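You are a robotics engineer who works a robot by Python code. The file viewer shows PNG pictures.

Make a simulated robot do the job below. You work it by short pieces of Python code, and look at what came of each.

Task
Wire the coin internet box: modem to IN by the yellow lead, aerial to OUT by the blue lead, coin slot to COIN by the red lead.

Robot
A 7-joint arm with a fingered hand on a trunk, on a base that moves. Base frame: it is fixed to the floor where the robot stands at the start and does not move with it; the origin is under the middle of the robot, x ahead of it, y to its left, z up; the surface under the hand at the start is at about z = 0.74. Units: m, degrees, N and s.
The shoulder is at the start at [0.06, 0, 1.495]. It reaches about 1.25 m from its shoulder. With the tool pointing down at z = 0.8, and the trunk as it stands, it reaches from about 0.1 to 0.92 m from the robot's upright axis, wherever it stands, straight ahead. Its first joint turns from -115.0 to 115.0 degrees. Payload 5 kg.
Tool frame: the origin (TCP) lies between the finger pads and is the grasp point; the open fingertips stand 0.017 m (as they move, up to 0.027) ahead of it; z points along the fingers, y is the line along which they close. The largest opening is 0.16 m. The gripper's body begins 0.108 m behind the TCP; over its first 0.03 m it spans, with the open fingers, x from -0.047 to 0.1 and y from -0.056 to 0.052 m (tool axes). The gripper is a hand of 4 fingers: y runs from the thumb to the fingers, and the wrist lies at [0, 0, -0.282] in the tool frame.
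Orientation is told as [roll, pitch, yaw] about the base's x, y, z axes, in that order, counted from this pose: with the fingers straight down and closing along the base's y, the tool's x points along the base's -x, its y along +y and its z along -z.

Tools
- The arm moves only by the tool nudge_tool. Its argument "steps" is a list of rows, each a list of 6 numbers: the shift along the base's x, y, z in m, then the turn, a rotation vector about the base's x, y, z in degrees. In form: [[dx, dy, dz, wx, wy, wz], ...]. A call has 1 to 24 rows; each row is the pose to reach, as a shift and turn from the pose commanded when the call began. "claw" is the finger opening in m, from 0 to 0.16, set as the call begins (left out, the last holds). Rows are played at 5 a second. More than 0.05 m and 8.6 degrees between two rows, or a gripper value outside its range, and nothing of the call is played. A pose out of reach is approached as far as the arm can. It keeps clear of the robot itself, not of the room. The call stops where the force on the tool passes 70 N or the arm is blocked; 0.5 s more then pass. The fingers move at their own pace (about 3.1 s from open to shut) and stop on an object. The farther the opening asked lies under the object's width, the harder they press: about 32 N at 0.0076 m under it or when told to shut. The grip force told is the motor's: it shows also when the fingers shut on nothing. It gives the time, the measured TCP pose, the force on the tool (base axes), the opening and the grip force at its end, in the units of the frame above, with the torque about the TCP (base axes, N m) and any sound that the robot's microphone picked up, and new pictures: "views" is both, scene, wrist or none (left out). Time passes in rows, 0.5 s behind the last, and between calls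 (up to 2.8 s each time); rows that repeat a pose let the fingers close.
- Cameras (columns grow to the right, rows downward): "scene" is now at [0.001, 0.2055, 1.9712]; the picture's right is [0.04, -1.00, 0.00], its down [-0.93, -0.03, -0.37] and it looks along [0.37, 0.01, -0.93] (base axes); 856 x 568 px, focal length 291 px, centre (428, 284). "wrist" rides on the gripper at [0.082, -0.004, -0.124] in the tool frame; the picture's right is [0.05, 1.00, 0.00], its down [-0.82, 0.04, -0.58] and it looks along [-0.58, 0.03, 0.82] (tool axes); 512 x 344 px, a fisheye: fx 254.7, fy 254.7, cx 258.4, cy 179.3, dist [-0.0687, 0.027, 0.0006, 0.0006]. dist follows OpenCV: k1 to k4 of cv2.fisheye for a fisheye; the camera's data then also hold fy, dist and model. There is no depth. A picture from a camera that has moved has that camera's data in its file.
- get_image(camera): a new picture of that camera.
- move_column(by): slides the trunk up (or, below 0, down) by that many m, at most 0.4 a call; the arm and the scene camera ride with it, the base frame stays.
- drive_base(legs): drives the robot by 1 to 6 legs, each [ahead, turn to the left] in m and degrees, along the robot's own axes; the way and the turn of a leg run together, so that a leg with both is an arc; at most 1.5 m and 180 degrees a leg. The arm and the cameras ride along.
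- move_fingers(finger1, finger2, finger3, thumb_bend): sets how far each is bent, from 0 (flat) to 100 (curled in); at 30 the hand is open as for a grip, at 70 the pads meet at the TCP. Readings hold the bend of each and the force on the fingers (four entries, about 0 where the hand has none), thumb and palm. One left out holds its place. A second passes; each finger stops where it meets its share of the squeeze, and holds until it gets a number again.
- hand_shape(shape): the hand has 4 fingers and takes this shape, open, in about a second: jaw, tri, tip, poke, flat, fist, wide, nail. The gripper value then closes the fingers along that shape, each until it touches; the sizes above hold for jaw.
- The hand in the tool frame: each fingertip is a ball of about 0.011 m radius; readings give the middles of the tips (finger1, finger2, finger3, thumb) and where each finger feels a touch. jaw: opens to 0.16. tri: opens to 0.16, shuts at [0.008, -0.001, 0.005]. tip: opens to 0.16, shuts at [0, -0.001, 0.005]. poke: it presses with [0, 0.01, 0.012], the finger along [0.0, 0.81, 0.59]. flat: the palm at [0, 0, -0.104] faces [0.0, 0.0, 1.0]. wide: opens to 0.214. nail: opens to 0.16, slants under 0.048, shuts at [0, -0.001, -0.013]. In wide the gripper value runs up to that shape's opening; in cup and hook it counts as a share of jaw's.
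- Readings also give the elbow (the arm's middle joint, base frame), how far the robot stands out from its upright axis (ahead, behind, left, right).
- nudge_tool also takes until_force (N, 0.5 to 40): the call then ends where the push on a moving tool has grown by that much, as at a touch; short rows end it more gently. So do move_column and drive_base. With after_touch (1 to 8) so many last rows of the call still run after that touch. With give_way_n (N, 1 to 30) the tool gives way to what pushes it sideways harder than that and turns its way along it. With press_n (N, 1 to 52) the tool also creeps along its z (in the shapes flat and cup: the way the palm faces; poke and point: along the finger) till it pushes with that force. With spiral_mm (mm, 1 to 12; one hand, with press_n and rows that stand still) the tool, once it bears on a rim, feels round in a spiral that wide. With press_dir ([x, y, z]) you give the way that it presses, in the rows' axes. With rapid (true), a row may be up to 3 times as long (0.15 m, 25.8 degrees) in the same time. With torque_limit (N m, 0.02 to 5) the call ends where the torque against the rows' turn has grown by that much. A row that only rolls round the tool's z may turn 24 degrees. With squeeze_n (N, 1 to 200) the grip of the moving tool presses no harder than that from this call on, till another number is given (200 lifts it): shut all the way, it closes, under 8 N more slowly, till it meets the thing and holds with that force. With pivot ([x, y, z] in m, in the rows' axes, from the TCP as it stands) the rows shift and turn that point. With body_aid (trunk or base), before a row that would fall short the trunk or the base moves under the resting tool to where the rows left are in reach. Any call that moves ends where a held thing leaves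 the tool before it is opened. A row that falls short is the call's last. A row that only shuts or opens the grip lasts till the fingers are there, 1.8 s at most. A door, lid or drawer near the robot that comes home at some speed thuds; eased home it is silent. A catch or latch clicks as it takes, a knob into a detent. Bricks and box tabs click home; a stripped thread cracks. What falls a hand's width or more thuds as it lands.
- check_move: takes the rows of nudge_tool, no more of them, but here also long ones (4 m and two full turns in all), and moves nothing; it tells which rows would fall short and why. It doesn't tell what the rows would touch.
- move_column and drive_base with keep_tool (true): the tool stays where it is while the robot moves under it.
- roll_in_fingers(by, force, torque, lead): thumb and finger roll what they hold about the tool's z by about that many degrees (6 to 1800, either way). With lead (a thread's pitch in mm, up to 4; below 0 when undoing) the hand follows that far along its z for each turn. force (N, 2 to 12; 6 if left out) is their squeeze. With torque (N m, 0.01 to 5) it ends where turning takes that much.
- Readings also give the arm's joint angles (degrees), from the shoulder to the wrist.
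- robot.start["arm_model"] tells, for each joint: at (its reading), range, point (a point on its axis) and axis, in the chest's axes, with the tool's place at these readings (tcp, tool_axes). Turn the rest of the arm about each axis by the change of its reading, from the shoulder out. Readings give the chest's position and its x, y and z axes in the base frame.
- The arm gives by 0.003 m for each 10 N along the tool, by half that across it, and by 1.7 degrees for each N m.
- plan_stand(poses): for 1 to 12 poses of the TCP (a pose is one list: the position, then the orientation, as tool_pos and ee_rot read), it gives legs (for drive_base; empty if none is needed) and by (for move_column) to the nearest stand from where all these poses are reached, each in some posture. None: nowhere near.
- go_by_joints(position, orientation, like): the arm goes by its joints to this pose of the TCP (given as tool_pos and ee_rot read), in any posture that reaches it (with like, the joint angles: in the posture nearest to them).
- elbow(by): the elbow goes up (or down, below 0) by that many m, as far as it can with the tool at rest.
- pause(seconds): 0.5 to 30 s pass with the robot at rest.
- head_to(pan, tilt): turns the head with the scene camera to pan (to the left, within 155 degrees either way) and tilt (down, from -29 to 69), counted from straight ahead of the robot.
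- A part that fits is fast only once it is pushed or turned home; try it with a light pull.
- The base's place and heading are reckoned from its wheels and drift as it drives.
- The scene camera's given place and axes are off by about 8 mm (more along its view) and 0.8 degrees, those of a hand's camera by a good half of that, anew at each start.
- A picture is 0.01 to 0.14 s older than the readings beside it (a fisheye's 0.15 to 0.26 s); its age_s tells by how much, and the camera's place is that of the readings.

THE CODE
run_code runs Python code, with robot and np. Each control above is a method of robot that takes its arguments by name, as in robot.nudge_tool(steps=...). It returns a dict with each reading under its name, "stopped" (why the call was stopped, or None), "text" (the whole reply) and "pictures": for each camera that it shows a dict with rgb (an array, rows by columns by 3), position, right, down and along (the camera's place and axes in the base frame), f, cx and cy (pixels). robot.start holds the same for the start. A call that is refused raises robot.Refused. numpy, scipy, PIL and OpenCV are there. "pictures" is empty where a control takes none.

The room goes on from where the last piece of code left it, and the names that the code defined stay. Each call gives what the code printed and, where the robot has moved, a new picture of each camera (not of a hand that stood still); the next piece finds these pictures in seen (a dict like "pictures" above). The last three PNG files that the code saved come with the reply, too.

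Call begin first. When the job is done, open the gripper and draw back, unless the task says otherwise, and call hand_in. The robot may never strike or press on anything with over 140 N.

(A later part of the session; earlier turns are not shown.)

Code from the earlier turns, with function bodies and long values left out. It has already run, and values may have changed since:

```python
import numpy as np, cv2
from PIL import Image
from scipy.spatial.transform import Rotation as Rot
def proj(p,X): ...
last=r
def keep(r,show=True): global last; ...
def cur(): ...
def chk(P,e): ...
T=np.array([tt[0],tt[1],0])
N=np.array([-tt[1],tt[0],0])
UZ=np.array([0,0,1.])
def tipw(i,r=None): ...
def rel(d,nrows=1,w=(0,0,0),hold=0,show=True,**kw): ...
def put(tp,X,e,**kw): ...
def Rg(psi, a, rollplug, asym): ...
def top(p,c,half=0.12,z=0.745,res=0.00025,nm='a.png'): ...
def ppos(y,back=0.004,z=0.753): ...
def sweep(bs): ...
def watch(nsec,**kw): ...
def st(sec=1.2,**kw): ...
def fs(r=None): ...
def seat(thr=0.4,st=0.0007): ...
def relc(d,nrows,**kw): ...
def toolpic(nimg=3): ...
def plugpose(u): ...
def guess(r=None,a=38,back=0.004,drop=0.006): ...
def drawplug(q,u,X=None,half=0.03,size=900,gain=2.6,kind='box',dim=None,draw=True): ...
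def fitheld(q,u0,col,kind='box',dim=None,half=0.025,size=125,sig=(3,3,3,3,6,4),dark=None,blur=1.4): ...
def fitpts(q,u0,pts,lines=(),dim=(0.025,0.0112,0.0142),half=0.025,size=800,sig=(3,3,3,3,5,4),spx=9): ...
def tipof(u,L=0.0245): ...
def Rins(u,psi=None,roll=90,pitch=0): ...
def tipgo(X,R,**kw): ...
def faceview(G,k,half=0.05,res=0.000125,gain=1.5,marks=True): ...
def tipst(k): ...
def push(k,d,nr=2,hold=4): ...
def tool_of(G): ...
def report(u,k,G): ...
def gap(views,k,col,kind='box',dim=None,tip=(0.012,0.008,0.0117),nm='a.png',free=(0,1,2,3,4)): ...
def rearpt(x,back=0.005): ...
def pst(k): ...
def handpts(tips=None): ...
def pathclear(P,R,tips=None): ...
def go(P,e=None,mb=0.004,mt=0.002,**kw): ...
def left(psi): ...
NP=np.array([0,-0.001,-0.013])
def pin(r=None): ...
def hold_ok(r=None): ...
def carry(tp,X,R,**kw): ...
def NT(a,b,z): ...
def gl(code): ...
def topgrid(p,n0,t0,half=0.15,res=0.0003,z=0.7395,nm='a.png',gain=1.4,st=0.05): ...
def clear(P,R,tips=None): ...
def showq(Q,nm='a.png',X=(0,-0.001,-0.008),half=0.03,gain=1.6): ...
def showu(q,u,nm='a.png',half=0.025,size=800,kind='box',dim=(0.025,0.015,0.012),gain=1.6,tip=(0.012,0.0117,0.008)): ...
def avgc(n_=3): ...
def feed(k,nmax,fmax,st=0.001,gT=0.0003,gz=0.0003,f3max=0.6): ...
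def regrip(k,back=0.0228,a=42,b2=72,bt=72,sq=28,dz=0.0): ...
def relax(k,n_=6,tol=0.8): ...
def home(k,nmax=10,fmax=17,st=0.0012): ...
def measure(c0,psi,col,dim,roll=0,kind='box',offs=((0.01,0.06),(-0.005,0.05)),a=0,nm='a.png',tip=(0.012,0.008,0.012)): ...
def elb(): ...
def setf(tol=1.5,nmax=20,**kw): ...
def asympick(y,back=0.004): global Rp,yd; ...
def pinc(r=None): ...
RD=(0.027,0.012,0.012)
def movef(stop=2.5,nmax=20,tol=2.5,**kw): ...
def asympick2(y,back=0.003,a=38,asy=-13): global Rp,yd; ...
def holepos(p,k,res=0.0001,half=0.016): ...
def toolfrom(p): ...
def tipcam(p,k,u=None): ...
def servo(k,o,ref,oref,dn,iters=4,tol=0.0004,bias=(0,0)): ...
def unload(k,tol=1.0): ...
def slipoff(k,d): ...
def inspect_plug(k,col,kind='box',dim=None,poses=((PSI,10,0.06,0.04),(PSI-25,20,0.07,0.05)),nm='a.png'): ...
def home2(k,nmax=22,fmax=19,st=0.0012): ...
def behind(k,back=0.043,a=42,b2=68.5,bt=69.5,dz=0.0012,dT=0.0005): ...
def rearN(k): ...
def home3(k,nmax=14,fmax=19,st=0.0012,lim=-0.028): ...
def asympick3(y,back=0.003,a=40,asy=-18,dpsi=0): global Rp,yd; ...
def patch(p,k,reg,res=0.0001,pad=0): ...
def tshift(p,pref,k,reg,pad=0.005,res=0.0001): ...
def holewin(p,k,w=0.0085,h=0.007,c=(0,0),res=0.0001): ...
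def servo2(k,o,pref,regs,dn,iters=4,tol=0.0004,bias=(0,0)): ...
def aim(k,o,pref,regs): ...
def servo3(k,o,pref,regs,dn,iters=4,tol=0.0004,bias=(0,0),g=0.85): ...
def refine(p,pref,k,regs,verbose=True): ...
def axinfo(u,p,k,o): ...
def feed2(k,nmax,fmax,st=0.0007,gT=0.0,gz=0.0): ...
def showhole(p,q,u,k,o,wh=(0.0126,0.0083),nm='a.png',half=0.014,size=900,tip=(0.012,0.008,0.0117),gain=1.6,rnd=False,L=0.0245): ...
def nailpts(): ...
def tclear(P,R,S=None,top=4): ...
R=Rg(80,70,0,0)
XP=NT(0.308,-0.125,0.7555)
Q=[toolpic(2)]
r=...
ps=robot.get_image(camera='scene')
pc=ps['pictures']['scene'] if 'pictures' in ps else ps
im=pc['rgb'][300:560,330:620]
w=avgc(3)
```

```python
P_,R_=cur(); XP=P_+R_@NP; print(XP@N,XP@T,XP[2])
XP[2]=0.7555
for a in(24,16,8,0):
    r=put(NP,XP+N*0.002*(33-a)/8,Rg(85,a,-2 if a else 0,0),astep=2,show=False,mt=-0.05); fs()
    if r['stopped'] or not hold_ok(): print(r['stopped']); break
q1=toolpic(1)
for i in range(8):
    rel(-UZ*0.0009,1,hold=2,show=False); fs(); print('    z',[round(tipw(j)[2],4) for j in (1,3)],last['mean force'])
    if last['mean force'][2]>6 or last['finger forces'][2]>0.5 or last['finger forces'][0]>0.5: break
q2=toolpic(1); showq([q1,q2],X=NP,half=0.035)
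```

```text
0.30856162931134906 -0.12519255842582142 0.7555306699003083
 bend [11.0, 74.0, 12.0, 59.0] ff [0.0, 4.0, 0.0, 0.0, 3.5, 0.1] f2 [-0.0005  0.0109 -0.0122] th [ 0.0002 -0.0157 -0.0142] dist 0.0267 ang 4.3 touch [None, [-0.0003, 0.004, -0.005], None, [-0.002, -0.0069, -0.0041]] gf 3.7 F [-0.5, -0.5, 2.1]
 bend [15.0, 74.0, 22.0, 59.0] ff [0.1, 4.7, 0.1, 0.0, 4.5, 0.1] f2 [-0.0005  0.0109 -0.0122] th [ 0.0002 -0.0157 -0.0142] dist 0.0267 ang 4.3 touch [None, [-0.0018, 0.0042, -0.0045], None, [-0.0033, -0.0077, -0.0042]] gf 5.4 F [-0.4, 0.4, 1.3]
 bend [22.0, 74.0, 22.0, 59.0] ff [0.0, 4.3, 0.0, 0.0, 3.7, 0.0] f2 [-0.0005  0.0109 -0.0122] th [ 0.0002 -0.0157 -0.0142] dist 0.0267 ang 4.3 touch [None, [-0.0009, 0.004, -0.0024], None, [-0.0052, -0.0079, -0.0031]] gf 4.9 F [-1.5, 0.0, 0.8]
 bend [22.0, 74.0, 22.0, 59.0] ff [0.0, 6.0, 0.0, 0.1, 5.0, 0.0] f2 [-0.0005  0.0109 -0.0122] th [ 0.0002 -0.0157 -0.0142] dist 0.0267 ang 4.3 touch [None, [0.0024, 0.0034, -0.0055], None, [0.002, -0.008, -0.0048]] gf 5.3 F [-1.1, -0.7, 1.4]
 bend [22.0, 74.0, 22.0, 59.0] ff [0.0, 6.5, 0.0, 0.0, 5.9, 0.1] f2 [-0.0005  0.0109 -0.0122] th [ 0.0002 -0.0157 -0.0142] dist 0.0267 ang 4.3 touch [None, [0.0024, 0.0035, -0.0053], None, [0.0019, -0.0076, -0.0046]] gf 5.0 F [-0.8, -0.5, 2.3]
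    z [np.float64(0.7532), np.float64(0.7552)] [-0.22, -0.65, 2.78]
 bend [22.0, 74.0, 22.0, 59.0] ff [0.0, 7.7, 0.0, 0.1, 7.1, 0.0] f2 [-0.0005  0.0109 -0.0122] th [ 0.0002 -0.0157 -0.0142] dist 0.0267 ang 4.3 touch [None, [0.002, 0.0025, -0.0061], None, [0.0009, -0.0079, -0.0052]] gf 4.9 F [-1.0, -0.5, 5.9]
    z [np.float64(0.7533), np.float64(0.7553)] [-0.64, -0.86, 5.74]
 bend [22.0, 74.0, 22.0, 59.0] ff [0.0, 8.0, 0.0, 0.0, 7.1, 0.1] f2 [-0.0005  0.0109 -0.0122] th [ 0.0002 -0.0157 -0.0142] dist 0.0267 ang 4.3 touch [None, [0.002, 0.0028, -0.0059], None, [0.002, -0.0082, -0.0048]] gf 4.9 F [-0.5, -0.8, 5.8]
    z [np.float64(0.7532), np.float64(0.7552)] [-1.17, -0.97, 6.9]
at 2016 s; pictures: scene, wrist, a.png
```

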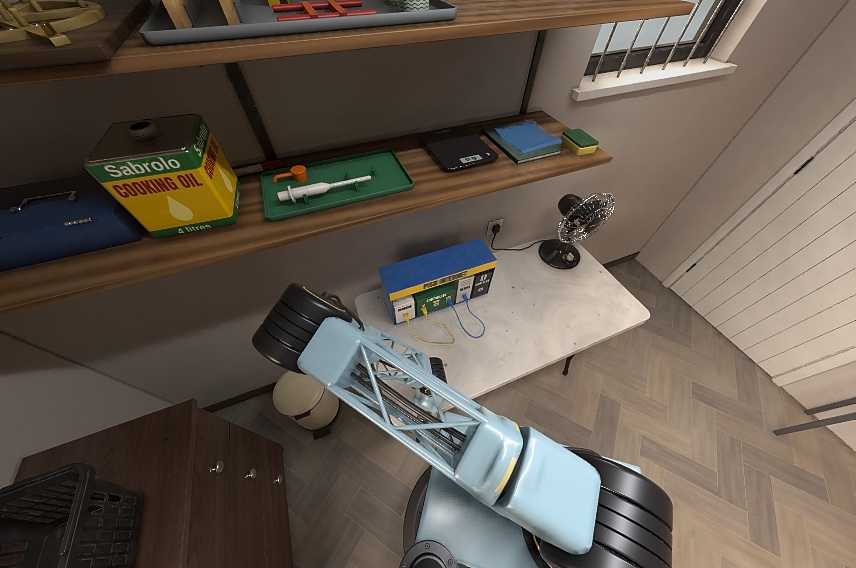

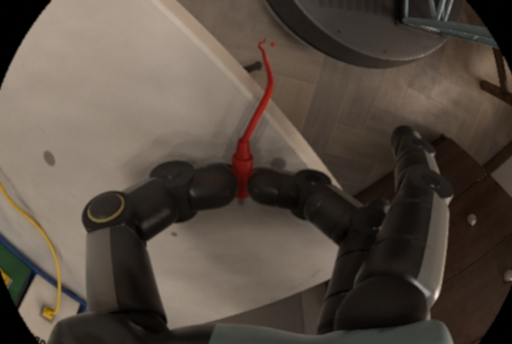

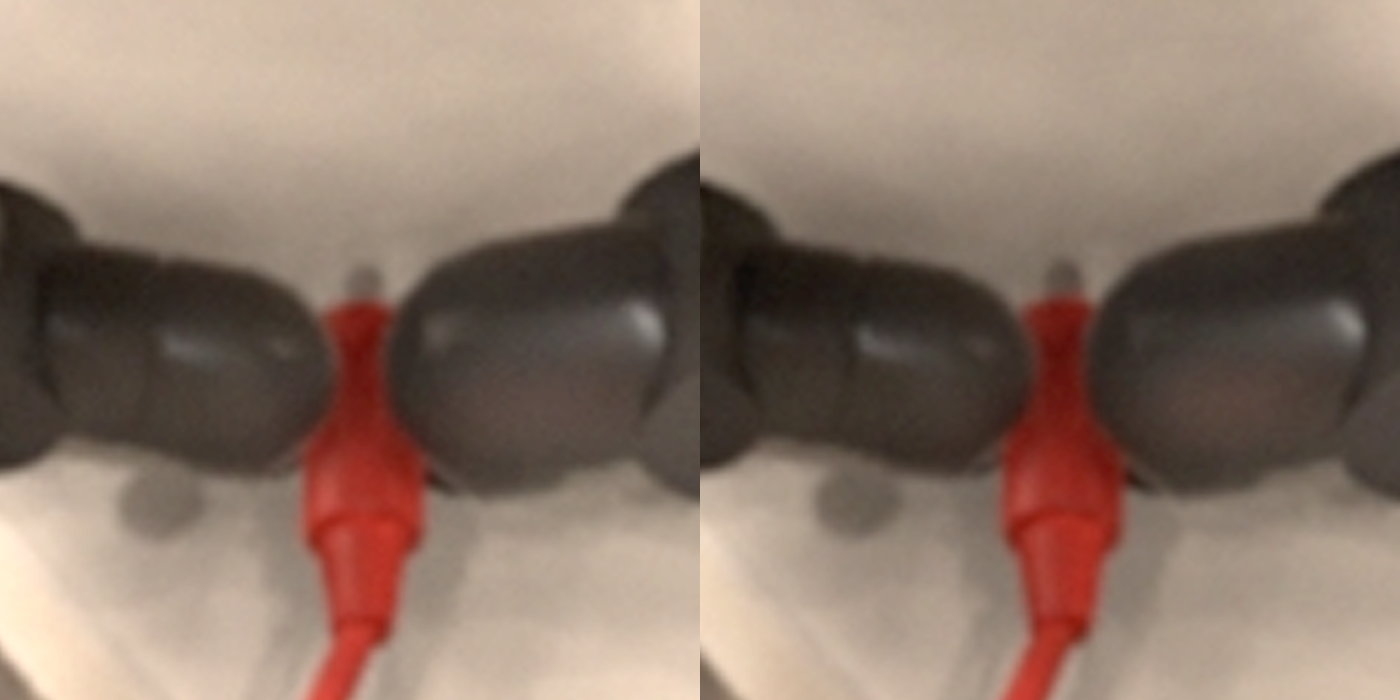

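```python
rel([0,0,0],hold=5,show=False,squeeze_n=8); fs()
relc(UZ*0.004,4,show=False,mt=-0.05); fs()
relc(UZ*0.008,4,show=False,mt=-0.05); keep(robot.pause(seconds=2),False); fs(); print(last['mean force'])
q1=toolpic(1)
keep(robot.pause(seconds=4),False); fs()
q2=toolpic(1); showq([q1,q2],X=NP,half=0.035)
for X_,R_ in((NT(0.36,0.25,0.95),Rg(60,0,0,0)),(NT(0.33,0.28,1.15),Rg(50,0,0,0))):
    chk(X_,R_)
```

```text
bend [27.0, 74.0, 26.0, 59.0] ff [0.0, 10.2, 0.1, 0.0, 9.2, 0.1] f2 [-0.0005  0.0109 -0.0122] th [ 0.0002 -0.0157 -0.0142] dist 0.0267 ang 4.3 touch [None, [0.002, 0.0029, -0.0062], None, [0.001, -0.0076, -0.0044]] gf 8.2 F [-0.3, -0.5, 7.4]
 bend [27.0, 74.0, 26.0, 59.0] ff [0.0, 7.1, 0.0, 0.0, 7.0, 0.0] f2 [-0.0005  0.0109 -0.0122] th [ 0.0002 -0.0157 -0.0142] dist 0.0267 ang 4.3 touch [None, [0.0025, 0.0039, -0.0051], None, [0.0001, -0.0081, -0.0041]] gf 7.8 F [0.2, -0.2, -0.5]
 bend [27.0, 74.0, 26.0, 59.0] ff [0.0, 7.1, 0.0, 0.0, 7.0, 0.0] f2 [-0.0005  0.0109 -0.0122] th [ 0.0002 -0.0157 -0.0142] dist 0.0267 ang 4.3 touch [None, [0.0025, 0.0039, -0.0051], None, [0.0001, -0.0081, -0.0041]] gf 7.8 F [0.2, -0.2, -0.5]
 bend [27.0, 74.0, 26.0, 59.0] ff [0.0, 7.0, 0.1, 0.0, 7.0, 0.0] f2 [-0.0005  0.0109 -0.0122] th [ 0.0002 -0.0157 -0.0142] dist 0.0267 ang 4.3 touch [None, [0.0015, 0.0032, -0.0049], None, [0.0007, -0.008, -0.0044]] gf 8.2 F [0.4, 0.0, -0.8]
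 bend [27.0, 74.0, 26.0, 59.0] ff [0.0, 7.0, 0.1, 0.1, 7.0, 0.1] f2 [-0.0005  0.0109 -0.0122] th [ 0.0002 -0.0157 -0.0142] dist 0.0267 ang 4.3 touch [None, [0.0018, 0.0027, -0.0056], None, [0.0012, -0.0079, -0.0035]] gf 8.2 F [0.4, -0.8, 0.1]
[-0.25, -0.07, -0.4]
 bend [28.0, 74.0, 26.0, 86.0] ff [0.0, 7.5, 0.0, 0.0, 7.7, 0.0] f2 [-0.0005  0.0109 -0.0122] th [ 0.0002 -0.0157 -0.0142] dist 0.0267 ang 4.3 touch [None, [0.0021, 0.0034, -0.0059], None, [0.0007, -0.008, -0.0046]] gf 8.0 F [-0.9, 0.3, -0.5]
every row is in reach
fingertips at the last pose, as now bent (base frame): [[0.341, 0.042, 0.946], [0.428, 0.027, 0.962], [0.371, 0.095, 0.945], [0.451, 0.013, 0.964]]
every row is in reach
fingertips at the last pose, as now bent (base frame): [[0.341, 0.017, 1.146], [0.424, -0.014, 1.162], [0.379, 0.063, 1.145], [0.444, -0.031, 1.164]]
at 2028 s; pictures: scene, wrist, a.png
```

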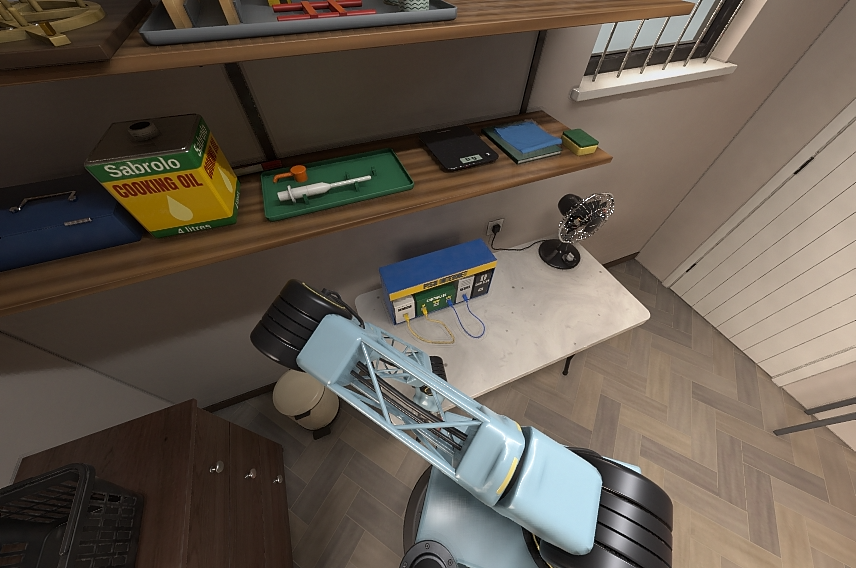

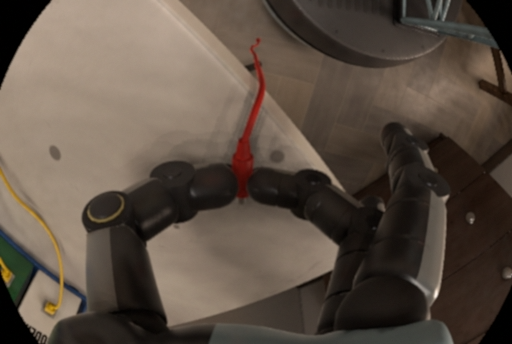

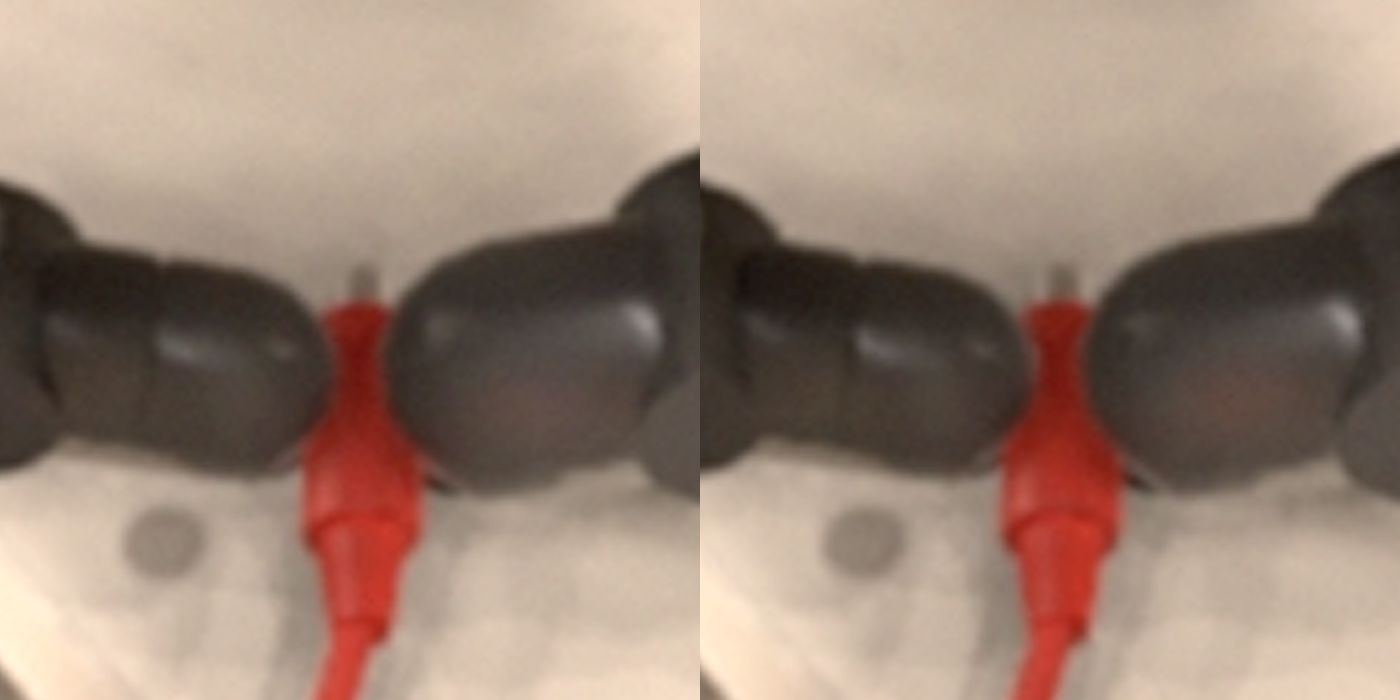

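```python
def slow(X,R,step=0.009,astep=1.5):
    P=np.array(X)-R@NP
    for i in range(6):
        p_,r_=cur(); d=P-p_; n_=np.linalg.norm(d); w=Rot.from_matrix(R@r_.T).as_rotvec(); s=min(1,0.19/max(n_,1e-6))
        r=go(p_+d*s,Rot.from_rotvec(w*s).as_matrix()@r_,step=step,astep=astep,show=False,mt=-0.05)
        if r['stopped'] or not hold_ok(): fs(); raise RuntimeError(r['stopped'] or 'grip lost')
        if s>=1: break
    fs(); elb()
slow(NT(0.35,-0.07,0.86),Rg(75,0,0,0))
slow(NT(0.37,0.10,0.96),Rg(60,0,0,0))
slow(NT(0.37,0.22,1.05),Rg(50,0,0,0))
keep(robot.pause(seconds=1.5),False); showq([toolpic(1)],X=NP,half=0.035)
```

```text
bend [28.0, 74.0, 26.0, 86.0] ff [0.0, 7.6, 0.0, 0.0, 7.6, 0.1] f2 [-0.0005  0.0109 -0.0122] th [ 0.0002 -0.0157 -0.0142] dist 0.0267 ang 4.3 touch [None, [0.0024, 0.0039, -0.0066], None, [0.0013, -0.0083, -0.003]] gf 7.9 F [-0.2, 0.1, -1.1]
elbow N,T,z 0.346 -0.255 1.553 joints [-66.7, 62.1, -26.2, 132.1, -64.9, -25.7, -48.7]
 bend [28.0, 74.0, 26.0, 86.0] ff [0.0, 7.3, 0.0, 0.1, 7.3, 0.1] f2 [-0.0005  0.0109 -0.0122] th [ 0.0002 -0.0157 -0.0142] dist 0.0267 ang 4.3 touch [None, [0.0011, 0.0041, -0.0048], None, [0.0016, -0.0081, -0.0032]] gf 7.9 F [0.6, 0.3, -0.8]
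elbow N,T,z 0.343 -0.116 1.636 joints [-50.5, 51.3, -35.4, 131.3, -97.2, -27.0, -25.9]
 bend [28.0, 74.0, 26.0, 86.0] ff [0.1, 7.5, 0.0, 0.1, 7.3, 0.0] f2 [-0.0005  0.0109 -0.0122] th [ 0.0002 -0.0157 -0.0142] dist 0.0267 ang 4.3 touch [None, [0.0021, 0.0038, -0.0048], None, [0.0017, -0.0074, -0.0036]] gf 8.2 F [0.2, 0.8, -0.8]
elbow N,T,z 0.319 -0.078 1.67 joints [-46.7, 47.2, -49.2, 126.5, -114.5, -38.1, -11.3]
at 2042 s; pictures: scene, wrist, a.png
```

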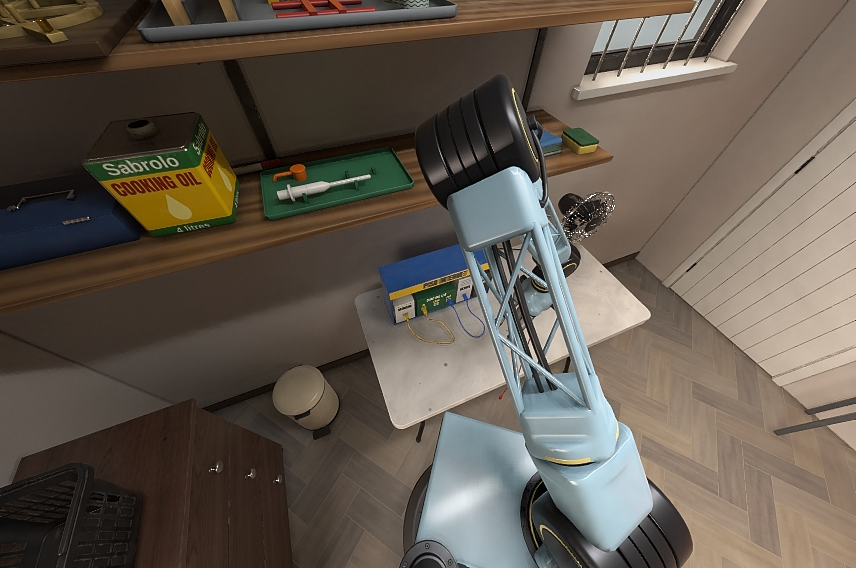

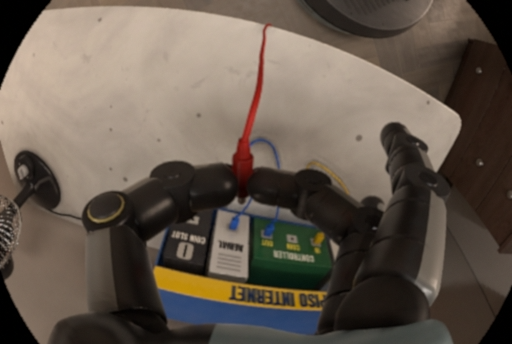

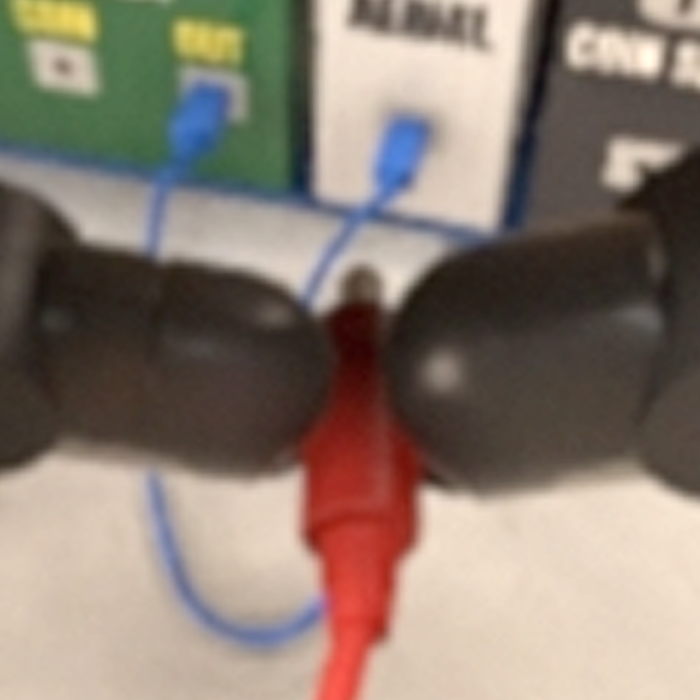

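```python
keep(robot.move_column(by=0.13),False); fs(); print(cur()[0],last['stopped'])
P_,R_=cur(); X_=P_+R_@NP
slow(NT(0.262,0.27,X_[2]),Rg(50,0,0,0),step=0.005)
keep(robot.pause(seconds=3),False); fs()
ps=robot.get_image(camera='scene'); pc=ps['pictures']['scene'] if 'pictures' in ps else ps
Image.fromarray(np.clip(cv2.resize(pc['rgb'][250:480,380:660],None,fx=4,fy=4,interpolation=cv2.INTER_CUBIC)*1.3,0,255).astype(np.uint8)).save('a.png')
print(last['trunk travel left (down, up)']); chk(cur()[0]+UZ*0.10,cur()[1])
```

```text
bend [27.0, 74.0, 26.0, 86.0] ff [0.0, 7.5, 0.2, 0.1, 7.2, 0.0] f2 [-0.0005  0.0109 -0.0122] th [ 0.0002 -0.0157 -0.0142] dist 0.0267 ang 4.3 touch [None, [0.0019, 0.0038, -0.005], None, [0.0019, -0.0083, -0.0027]] gf 7.7 F [0.3, 0.8, 0.5]
[0.4274 0.0542 1.1663] None
 bend [27.0, 74.0, 26.0, 59.0] ff [0.1, 7.4, 0.1, 0.0, 7.3, 0.0] f2 [-0.0005  0.0109 -0.0122] th [ 0.0002 -0.0157 -0.0142] dist 0.0267 ang 4.3 touch [None, [0.0018, 0.0048, -0.0047], None, [0.0021, -0.0078, -0.0025]] gf 8.3 F [0.4, -0.6, -1.0]
elbow N,T,z 0.306 -0.005 1.821 joints [-36.0, 44.5, -49.4, 133.9, -110.6, -34.4, -29.3]
 bend [27.0, 74.0, 26.0, 59.0] ff [0.0, 7.5, 0.0, 0.0, 7.3, 0.1] f2 [-0.0005  0.0109 -0.0122] th [ 0.0002 -0.0157 -0.0142] dist 0.0267 ang 4.3 touch [None, [0.0015, 0.004, -0.0051], None, [0.002, -0.0076, -0.0032]] gf 8.0 F [-0.7, 0.4, 0.2]
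[-0.838, 0.152]
every row is in reach
fingertips at the last pose, as now bent (base frame): [[0.28, -0.015, 1.262], [0.363, -0.046, 1.277], [0.318, 0.031, 1.261], [0.384, -0.063, 1.279]]
at 2054 s; pictures: scene, wrist, a.png
```

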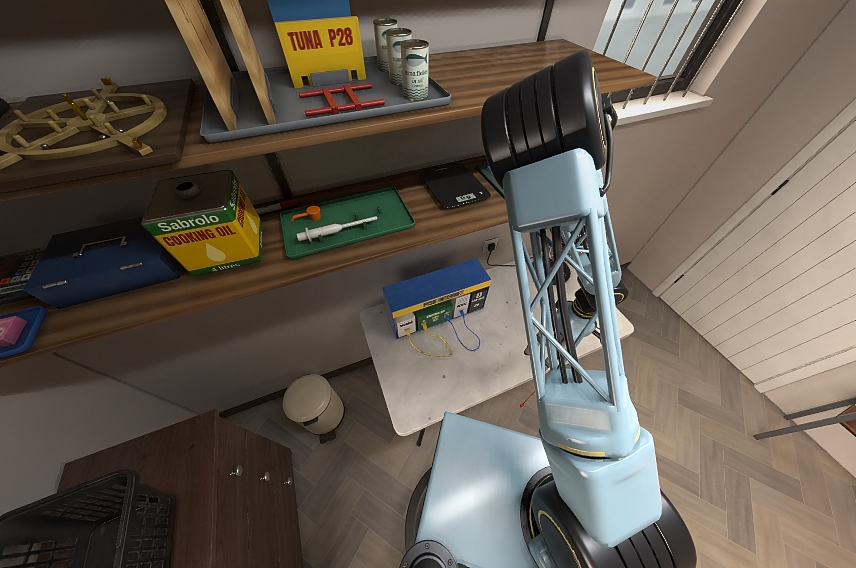

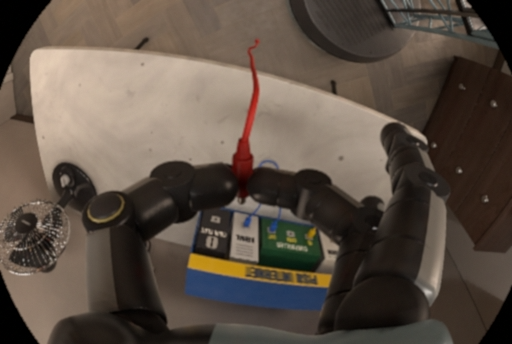

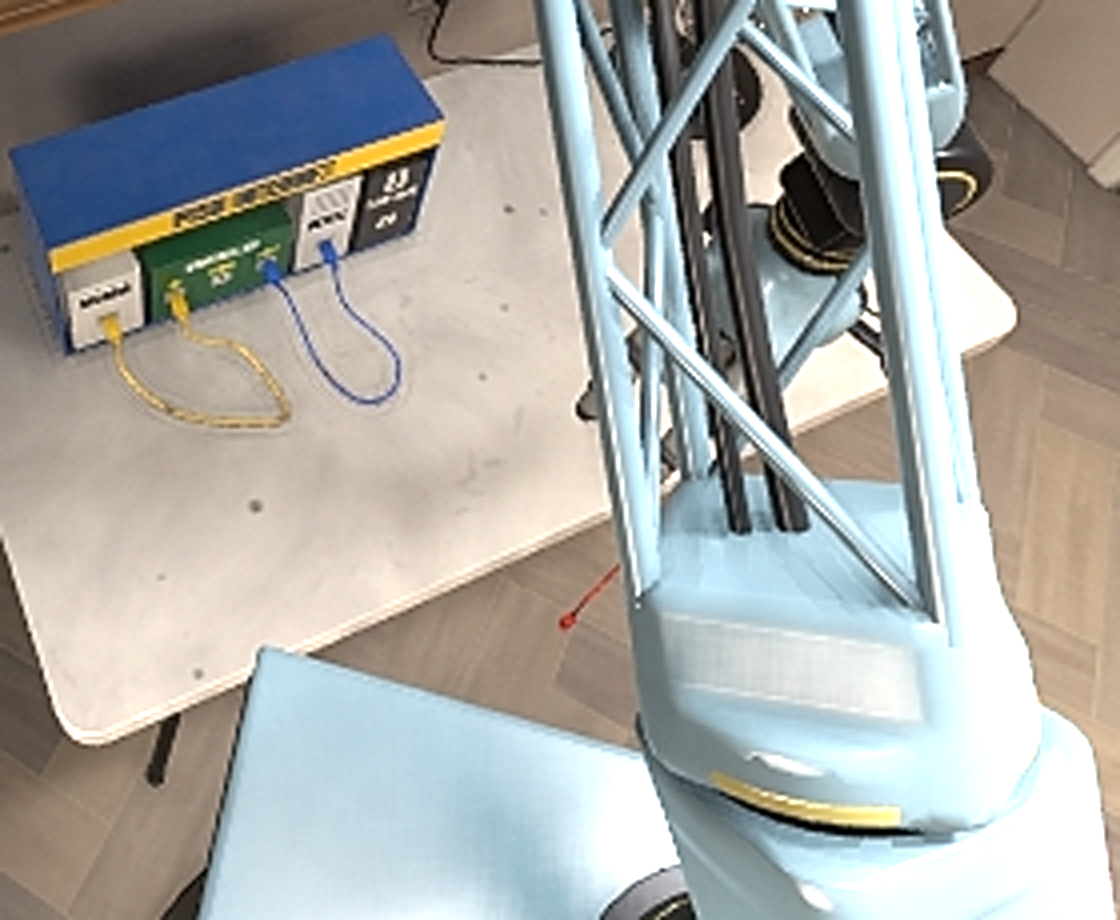

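```python
keep(robot.move_column(by=0.12),False); fs()
P_,R_=cur(); X_=P_+R_@NP
slow(X_+UZ*0.07,R_,step=0.007)
keep(robot.pause(seconds=3),False); print(cur()[0])
ps=robot.get_image(camera='scene'); pc=ps['pictures']['scene'] if 'pictures' in ps else ps
Xh=[NT(0.215,0.262,z) for z in np.arange(0.70,0.91,0.05)]
im=np.clip(cv2.resize(pc['rgb'][280:480,420:640],None,fx=5,fy=5,interpolation=cv2.INTER_CUBIC)*1.3,0,255).astype(np.uint8)
for x_ in Xh:
    u_=np.reshape(proj(pc,x_[None]),2); c2=tuple(((u_+0.5-[420,280])*5).astype(int)); cv2.circle(im,c2,3,(0,160,0),-1); cv2.putText(im,'%.2f'%x_[2],(c2[0]+8,c2[1]+12),0,0.5,(0,200,0),1)
Image.fromarray(im).save('a.png')
```

```text
bend [27.0, 74.0, 26.0, 59.0] ff [0.1, 7.5, 0.0, 0.0, 7.2, 0.1] f2 [-0.0005  0.0109 -0.0122] th [ 0.0002 -0.0157 -0.0142] dist 0.0267 ang 4.3 touch [None, [0.0016, 0.0043, -0.005], None, [0.0016, -0.0079, -0.0027]] gf 8.2 F [-1.3, -0.8, -0.6]
 bend [27.0, 74.0, 26.0, 59.0] ff [0.1, 7.5, 0.1, 0.0, 7.2, 0.1] f2 [-0.0005  0.0109 -0.0122] th [ 0.0002 -0.0157 -0.0142] dist 0.0267 ang 4.3 touch [None, [0.0029, 0.004, -0.0046], None, [0.0019, -0.0087, -0.0029]] gf 8.0 F [0.9, 0.7, -0.3]
elbow N,T,z 0.268 -0.045 1.977 joints [-43.6, 39.0, -59.5, 133.8, -122.3, -39.7, -19.9]
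[ 0.3723 -0.0527  1.3556]
at 2061 s; pictures: scene, wrist, a.png
```

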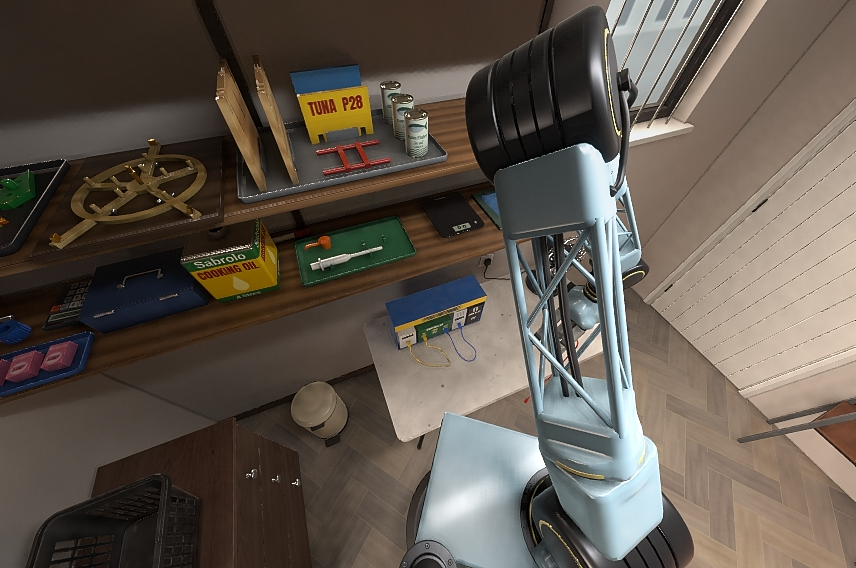

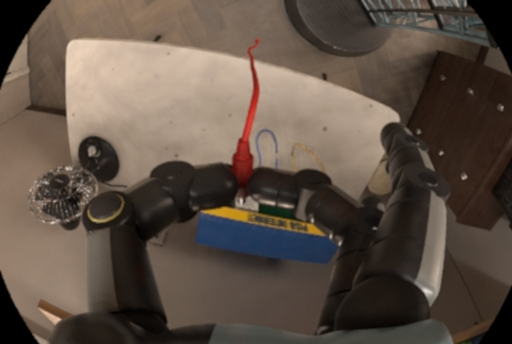

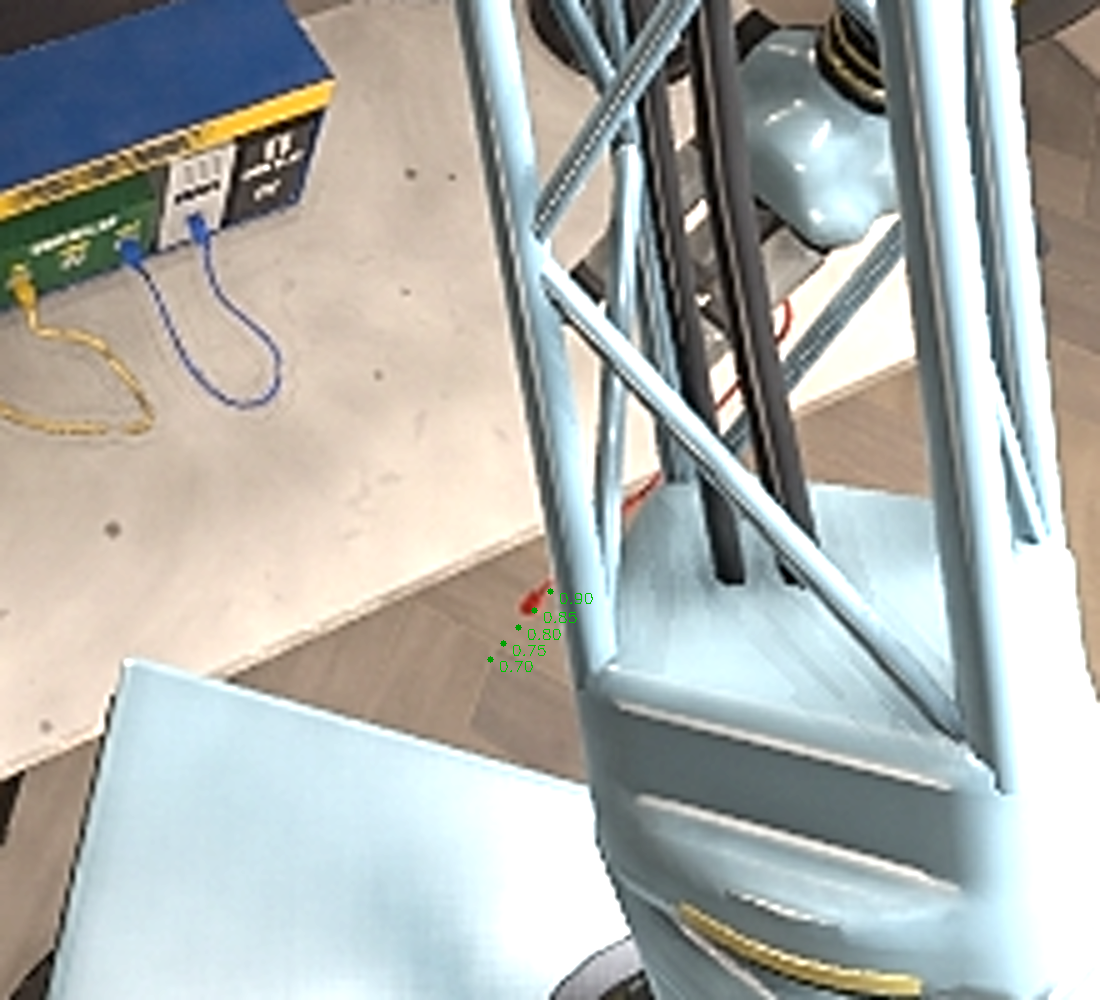

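```python
P_,R_=cur(); X_=P_+R_@NP
slow(NT(0.45,0.47,X_[2]),Rg(50,0,0,0),step=0.008)
keep(robot.pause(seconds=3),False)
slow(NT(0.45,0.46,X_[2]-0.06),Rg(55,0,0,0),step=0.007)
slow(NT(0.46,0.40,X_[2]-0.12),Rg(70,0,0,0),step=0.008,astep=2)
keep(robot.move_column(by=-0.08),False); fs(); print(cur()[0])
```

```text
bend [27.0, 74.0, 26.0, 59.0] ff [0.0, 7.4, 0.0, 0.0, 7.1, 0.0] f2 [-0.0005  0.0109 -0.0122] th [ 0.0002 -0.0157 -0.0142] dist 0.0267 ang 4.3 touch [None, [0.003, 0.004, -0.0049], None, [0.0028, -0.0074, -0.0031]] gf 8.6 F [1.1, 0.2, -0.4]
elbow N,T,z 0.361 0.065 1.847 joints [-27.3, 57.9, -55.2, 92.1, -126.4, -59.7, -5.0]
 bend [27.0, 74.0, 26.0, 59.0] ff [0.0, 7.4, 0.1, 0.1, 7.3, 0.0] f2 [-0.0005  0.0109 -0.0122] th [ 0.0002 -0.0157 -0.0142] dist 0.0267 ang 4.3 touch [None, [0.0025, 0.0041, -0.0046], None, [0.0017, -0.0073, -0.0028]] gf 7.8 F [-0.1, -0.5, -0.8]
elbow N,T,z 0.369 0.075 1.822 joints [-26.0, 60.9, -51.3, 93.2, -123.5, -55.4, -10.8]
 bend [27.0, 74.0, 26.0, 59.0] ff [0.1, 7.4, 0.0, 0.0, 7.3, 0.0] f2 [-0.0005  0.0109 -0.0122] th [ 0.0002 -0.0157 -0.0142] dist 0.0267 ang 4.3 touch [None, [0.0012, 0.0034, -0.0047], None, [0.0026, -0.008, -0.0029]] gf 8.2 F [-0.1, -0.2, -0.1]
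elbow N,T,z 0.38 0.052 1.813 joints [-28.6, 61.4, -45.3, 98.4, -121.6, -47.1, -25.3]
 bend [27.0, 74.0, 26.0, 59.0] ff [0.0, 7.4, 0.1, 0.0, 7.2, 0.0] f2 [-0.0005  0.0109 -0.0122] th [ 0.0002 -0.0157 -0.0142] dist 0.0267 ang 4.3 touch [None, [0.0021, 0.0036, -0.0048], None, [0.0025, -0.0083, -0.0029]] gf 7.5 F [-0.2, -1.0, -0.7]
[ 0.606  -0.0359  1.1575]
at 2079 s; pictures: scene, wrist
```

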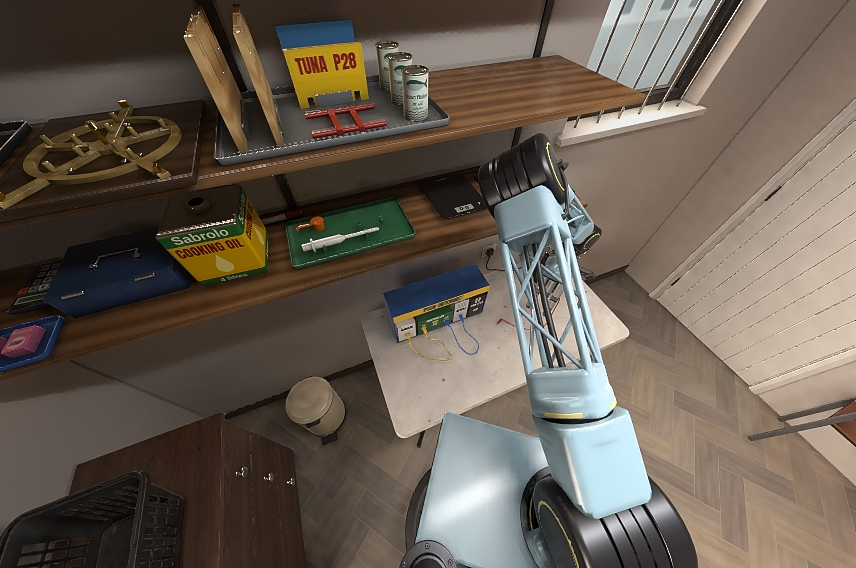

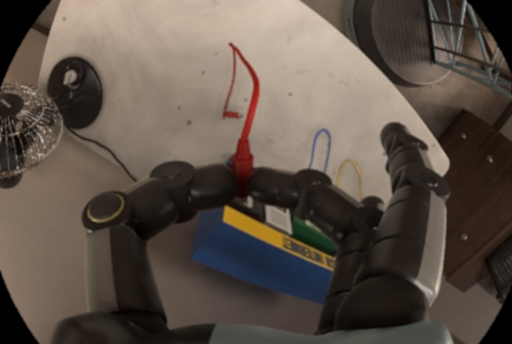

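```python
slow(NT(0.45,0.28,1.13),Rg(85,0,0,0),step=0.01,astep=2)
keep(robot.move_column(by=-0.09),False)
slow(NT(0.44,0.15,1.00),Rg(100,0,0,0),step=0.01,astep=2)
keep(robot.move_column(by=-0.08),False)
slow(NT(0.42,0.03,0.86),Rg(108,0,0,0),step=0.01,astep=2)
slow(NT(0.40,-0.04,0.80),Rg(110,0,0,0),step=0.01,astep=2)
print(last['trunk travel left (down, up)'],last['chest position'])
showq([toolpic(1)],X=NP,half=0.035)
```

```text
bend [27.0, 74.0, 26.0, 59.0] ff [0.1, 7.5, 0.0, 0.0, 7.2, 0.1] f2 [-0.0005  0.0109 -0.0122] th [ 0.0002 -0.0157 -0.0142] dist 0.0267 ang 4.3 touch [None, [0.0026, 0.0037, -0.0047], None, [0.0022, -0.008, -0.0035]] gf 7.7 F [0.0, -0.1, -0.6]
elbow N,T,z 0.376 -0.002 1.76 joints [-34.9, 57.9, -37.8, 110.0, -117.6, -35.6, -40.0]
 bend [27.0, 74.0, 26.0, 59.0] ff [0.0, 7.5, 0.1, 0.1, 7.2, 0.0] f2 [-0.0005  0.0109 -0.0122] th [ 0.0002 -0.0157 -0.0142] dist 0.0267 ang 4.3 touch [None, [0.0016, 0.0046, -0.0049], None, [0.0017, -0.0083, -0.0022]] gf 8.2 F [0.1, -0.6, 0.3]
elbow N,T,z 0.37 -0.037 1.686 joints [-38.8, 55.5, -26.5, 118.8, -110.4, -23.2, -54.9]
 bend [27.0, 74.0, 26.0, 59.0] ff [0.1, 7.6, 0.1, 0.0, 7.2, 0.0] f2 [-0.0005  0.0109 -0.0122] th [ 0.0002 -0.0157 -0.0142] dist 0.0267 ang 4.3 touch [None, [0.0022, 0.0046, -0.0054], None, [0.0007, -0.0077, -0.0023]] gf 8.2 F [0.3, 0.9, -0.7]
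elbow N,T,z 0.383 -0.047 1.584 joints [-38.3, 57.7, -10.6, 122.3, -94.2, -9.1, -71.4]
 bend [27.0, 74.0, 26.0, 59.0] ff [0.0, 7.5, 0.1, 0.0, 7.2, 0.0] f2 [-0.0005  0.0109 -0.0122] th [ 0.0002 -0.0157 -0.0142] dist 0.0267 ang 4.3 touch [None, [0.0026, 0.0047, -0.0043], None, [0.001, -0.0075, -0.0029]] gf 7.6 F [0.6, -0.2, -0.3]
elbow N,T,z 0.398 -0.164 1.517 joints [-53.0, 66.3, -16.3, 122.1, -63.6, -16.6, -91.3]
[-0.708, 0.282] [-0.1401, 0.0014, 1.3518]
at 2095 s; pictures: scene, wrist, a.png
```

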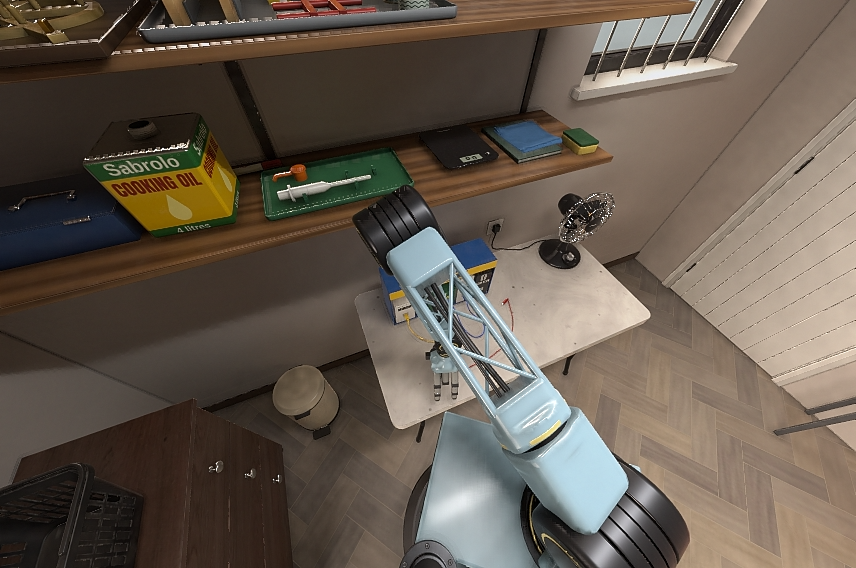

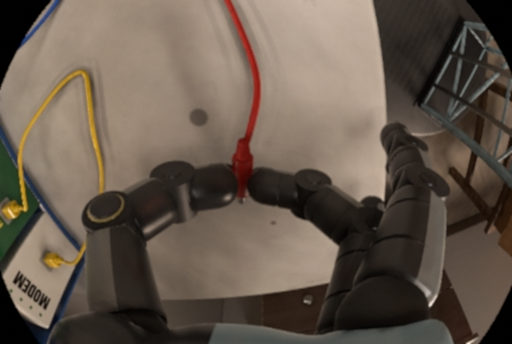

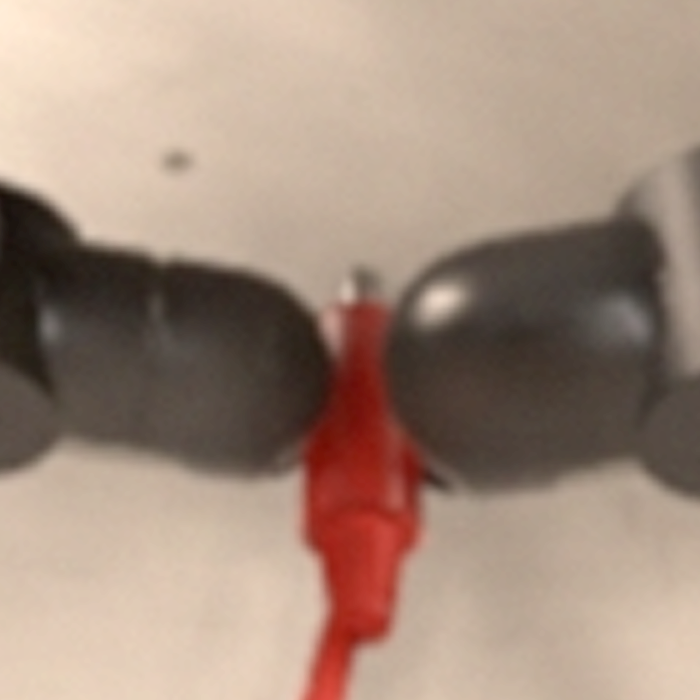

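```python
slow(NT(0.345,-0.055,0.785),Rg(120,0,0,0),step=0.008,astep=2)
r=put(NP,NT(0.345,-0.055,0.757),Rg(120,0,0,0),step=0.004,until_force=2,show=False,mt=-0.05); print(r['stopped']); fs()
for i in range(6):
    if last['contact_force'][2]>1.5: break
    rel(-UZ*0.0007,1,hold=1,show=False)
fs(); print([tipw(i) for i in (1,3)])
rel([0,0,0],hold=4,show=False,squeeze_n=2); fs()
rel([0,0,0],hold=8,show=False,claw=0.028); fs()
rel(UZ*0.04,4,show=False)
y,V=measure(NT(0.345,-0.055,0.7465),120,'red',RD,kind='cyl',tip=(0.009,0.0055,0.0055),offs=((0.01,0.05),(-0.005,0.045)))
print(y[:3]@N,y[:3]@T)
```

```text
bend [27.0, 74.0, 26.0, 59.0] ff [0.1, 7.5, 0.0, 0.1, 7.3, 0.0] f2 [-0.0005  0.0109 -0.0122] th [ 0.0002 -0.0157 -0.0142] dist 0.0267 ang 4.3 touch [None, [0.0008, 0.0041, -0.0046], None, [0.0011, -0.0081, -0.0032]] gf 8.2 F [-0.2, 0.0, -0.1]
elbow N,T,z 0.384 -0.238 1.476 joints [-63.0, 71.3, -23.0, 127.2, -53.8, -27.3, -104.2]
None
 bend [27.0, 74.0, 26.0, 59.0] ff [0.1, 7.5, 0.1, 0.0, 7.1, 0.0] f2 [-0.0005  0.0109 -0.0122] th [ 0.0002 -0.0157 -0.0142] dist 0.0267 ang 4.3 touch [None, [0.0015, 0.0038, -0.0053], None, [0.0007, -0.0081, -0.003]] gf 8.1 F [-0.3, -0.9, -0.3]
 bend [27.0, 74.0, 26.0, 59.0] ff [0.0, 7.7, 0.1, 0.0, 7.3, 0.0] f2 [-0.0005  0.0109 -0.0122] th [ 0.0002 -0.0157 -0.0142] dist 0.0267 ang 4.3 touch [None, [0.0006, 0.0042, -0.0053], None, [0.0014, -0.0085, -0.0036]] gf 8.2 F [-0.4, 0.1, 1.6]
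[array([0.2273, 0.2495, 0.7561]), array([0.2507, 0.2622, 0.7581])]
 bend [12.0, 74.0, 12.0, 59.0] ff [0.0, 3.0, 0.1, 0.0, 2.4, 0.0] f2 [-0.0003  0.0108 -0.0111] th [ 0.0002 -0.0157 -0.0142] dist 0.0267 ang 6.7 touch [None, [0.0003, 0.0038, -0.005], None, [0.0027, -0.0089, -0.0036]] gf 2.3 F [-0.7, 0.1, 1.1]
 bend [2.0, 68.0, 2.0, 53.0] ff [0.0, 0.0, 0.1, 0.0, 0.0, 0.0] f2 [-0.0001  0.024  -0.0117] th [ 0.0008 -0.0267 -0.0142] dist 0.0508 ang 2.8 touch None gf 0.0 F [-0.2, -0.5, -0.9]
fit c [228.418  244.7256 746.5   ] ypr [111.06   0.     0.  ] dim [27. 12. 12.] rms 0.08924020876054164
330.3369263876174 -54.24873791450069
at 2108 s; pictures: scene, wrist, a.png
```

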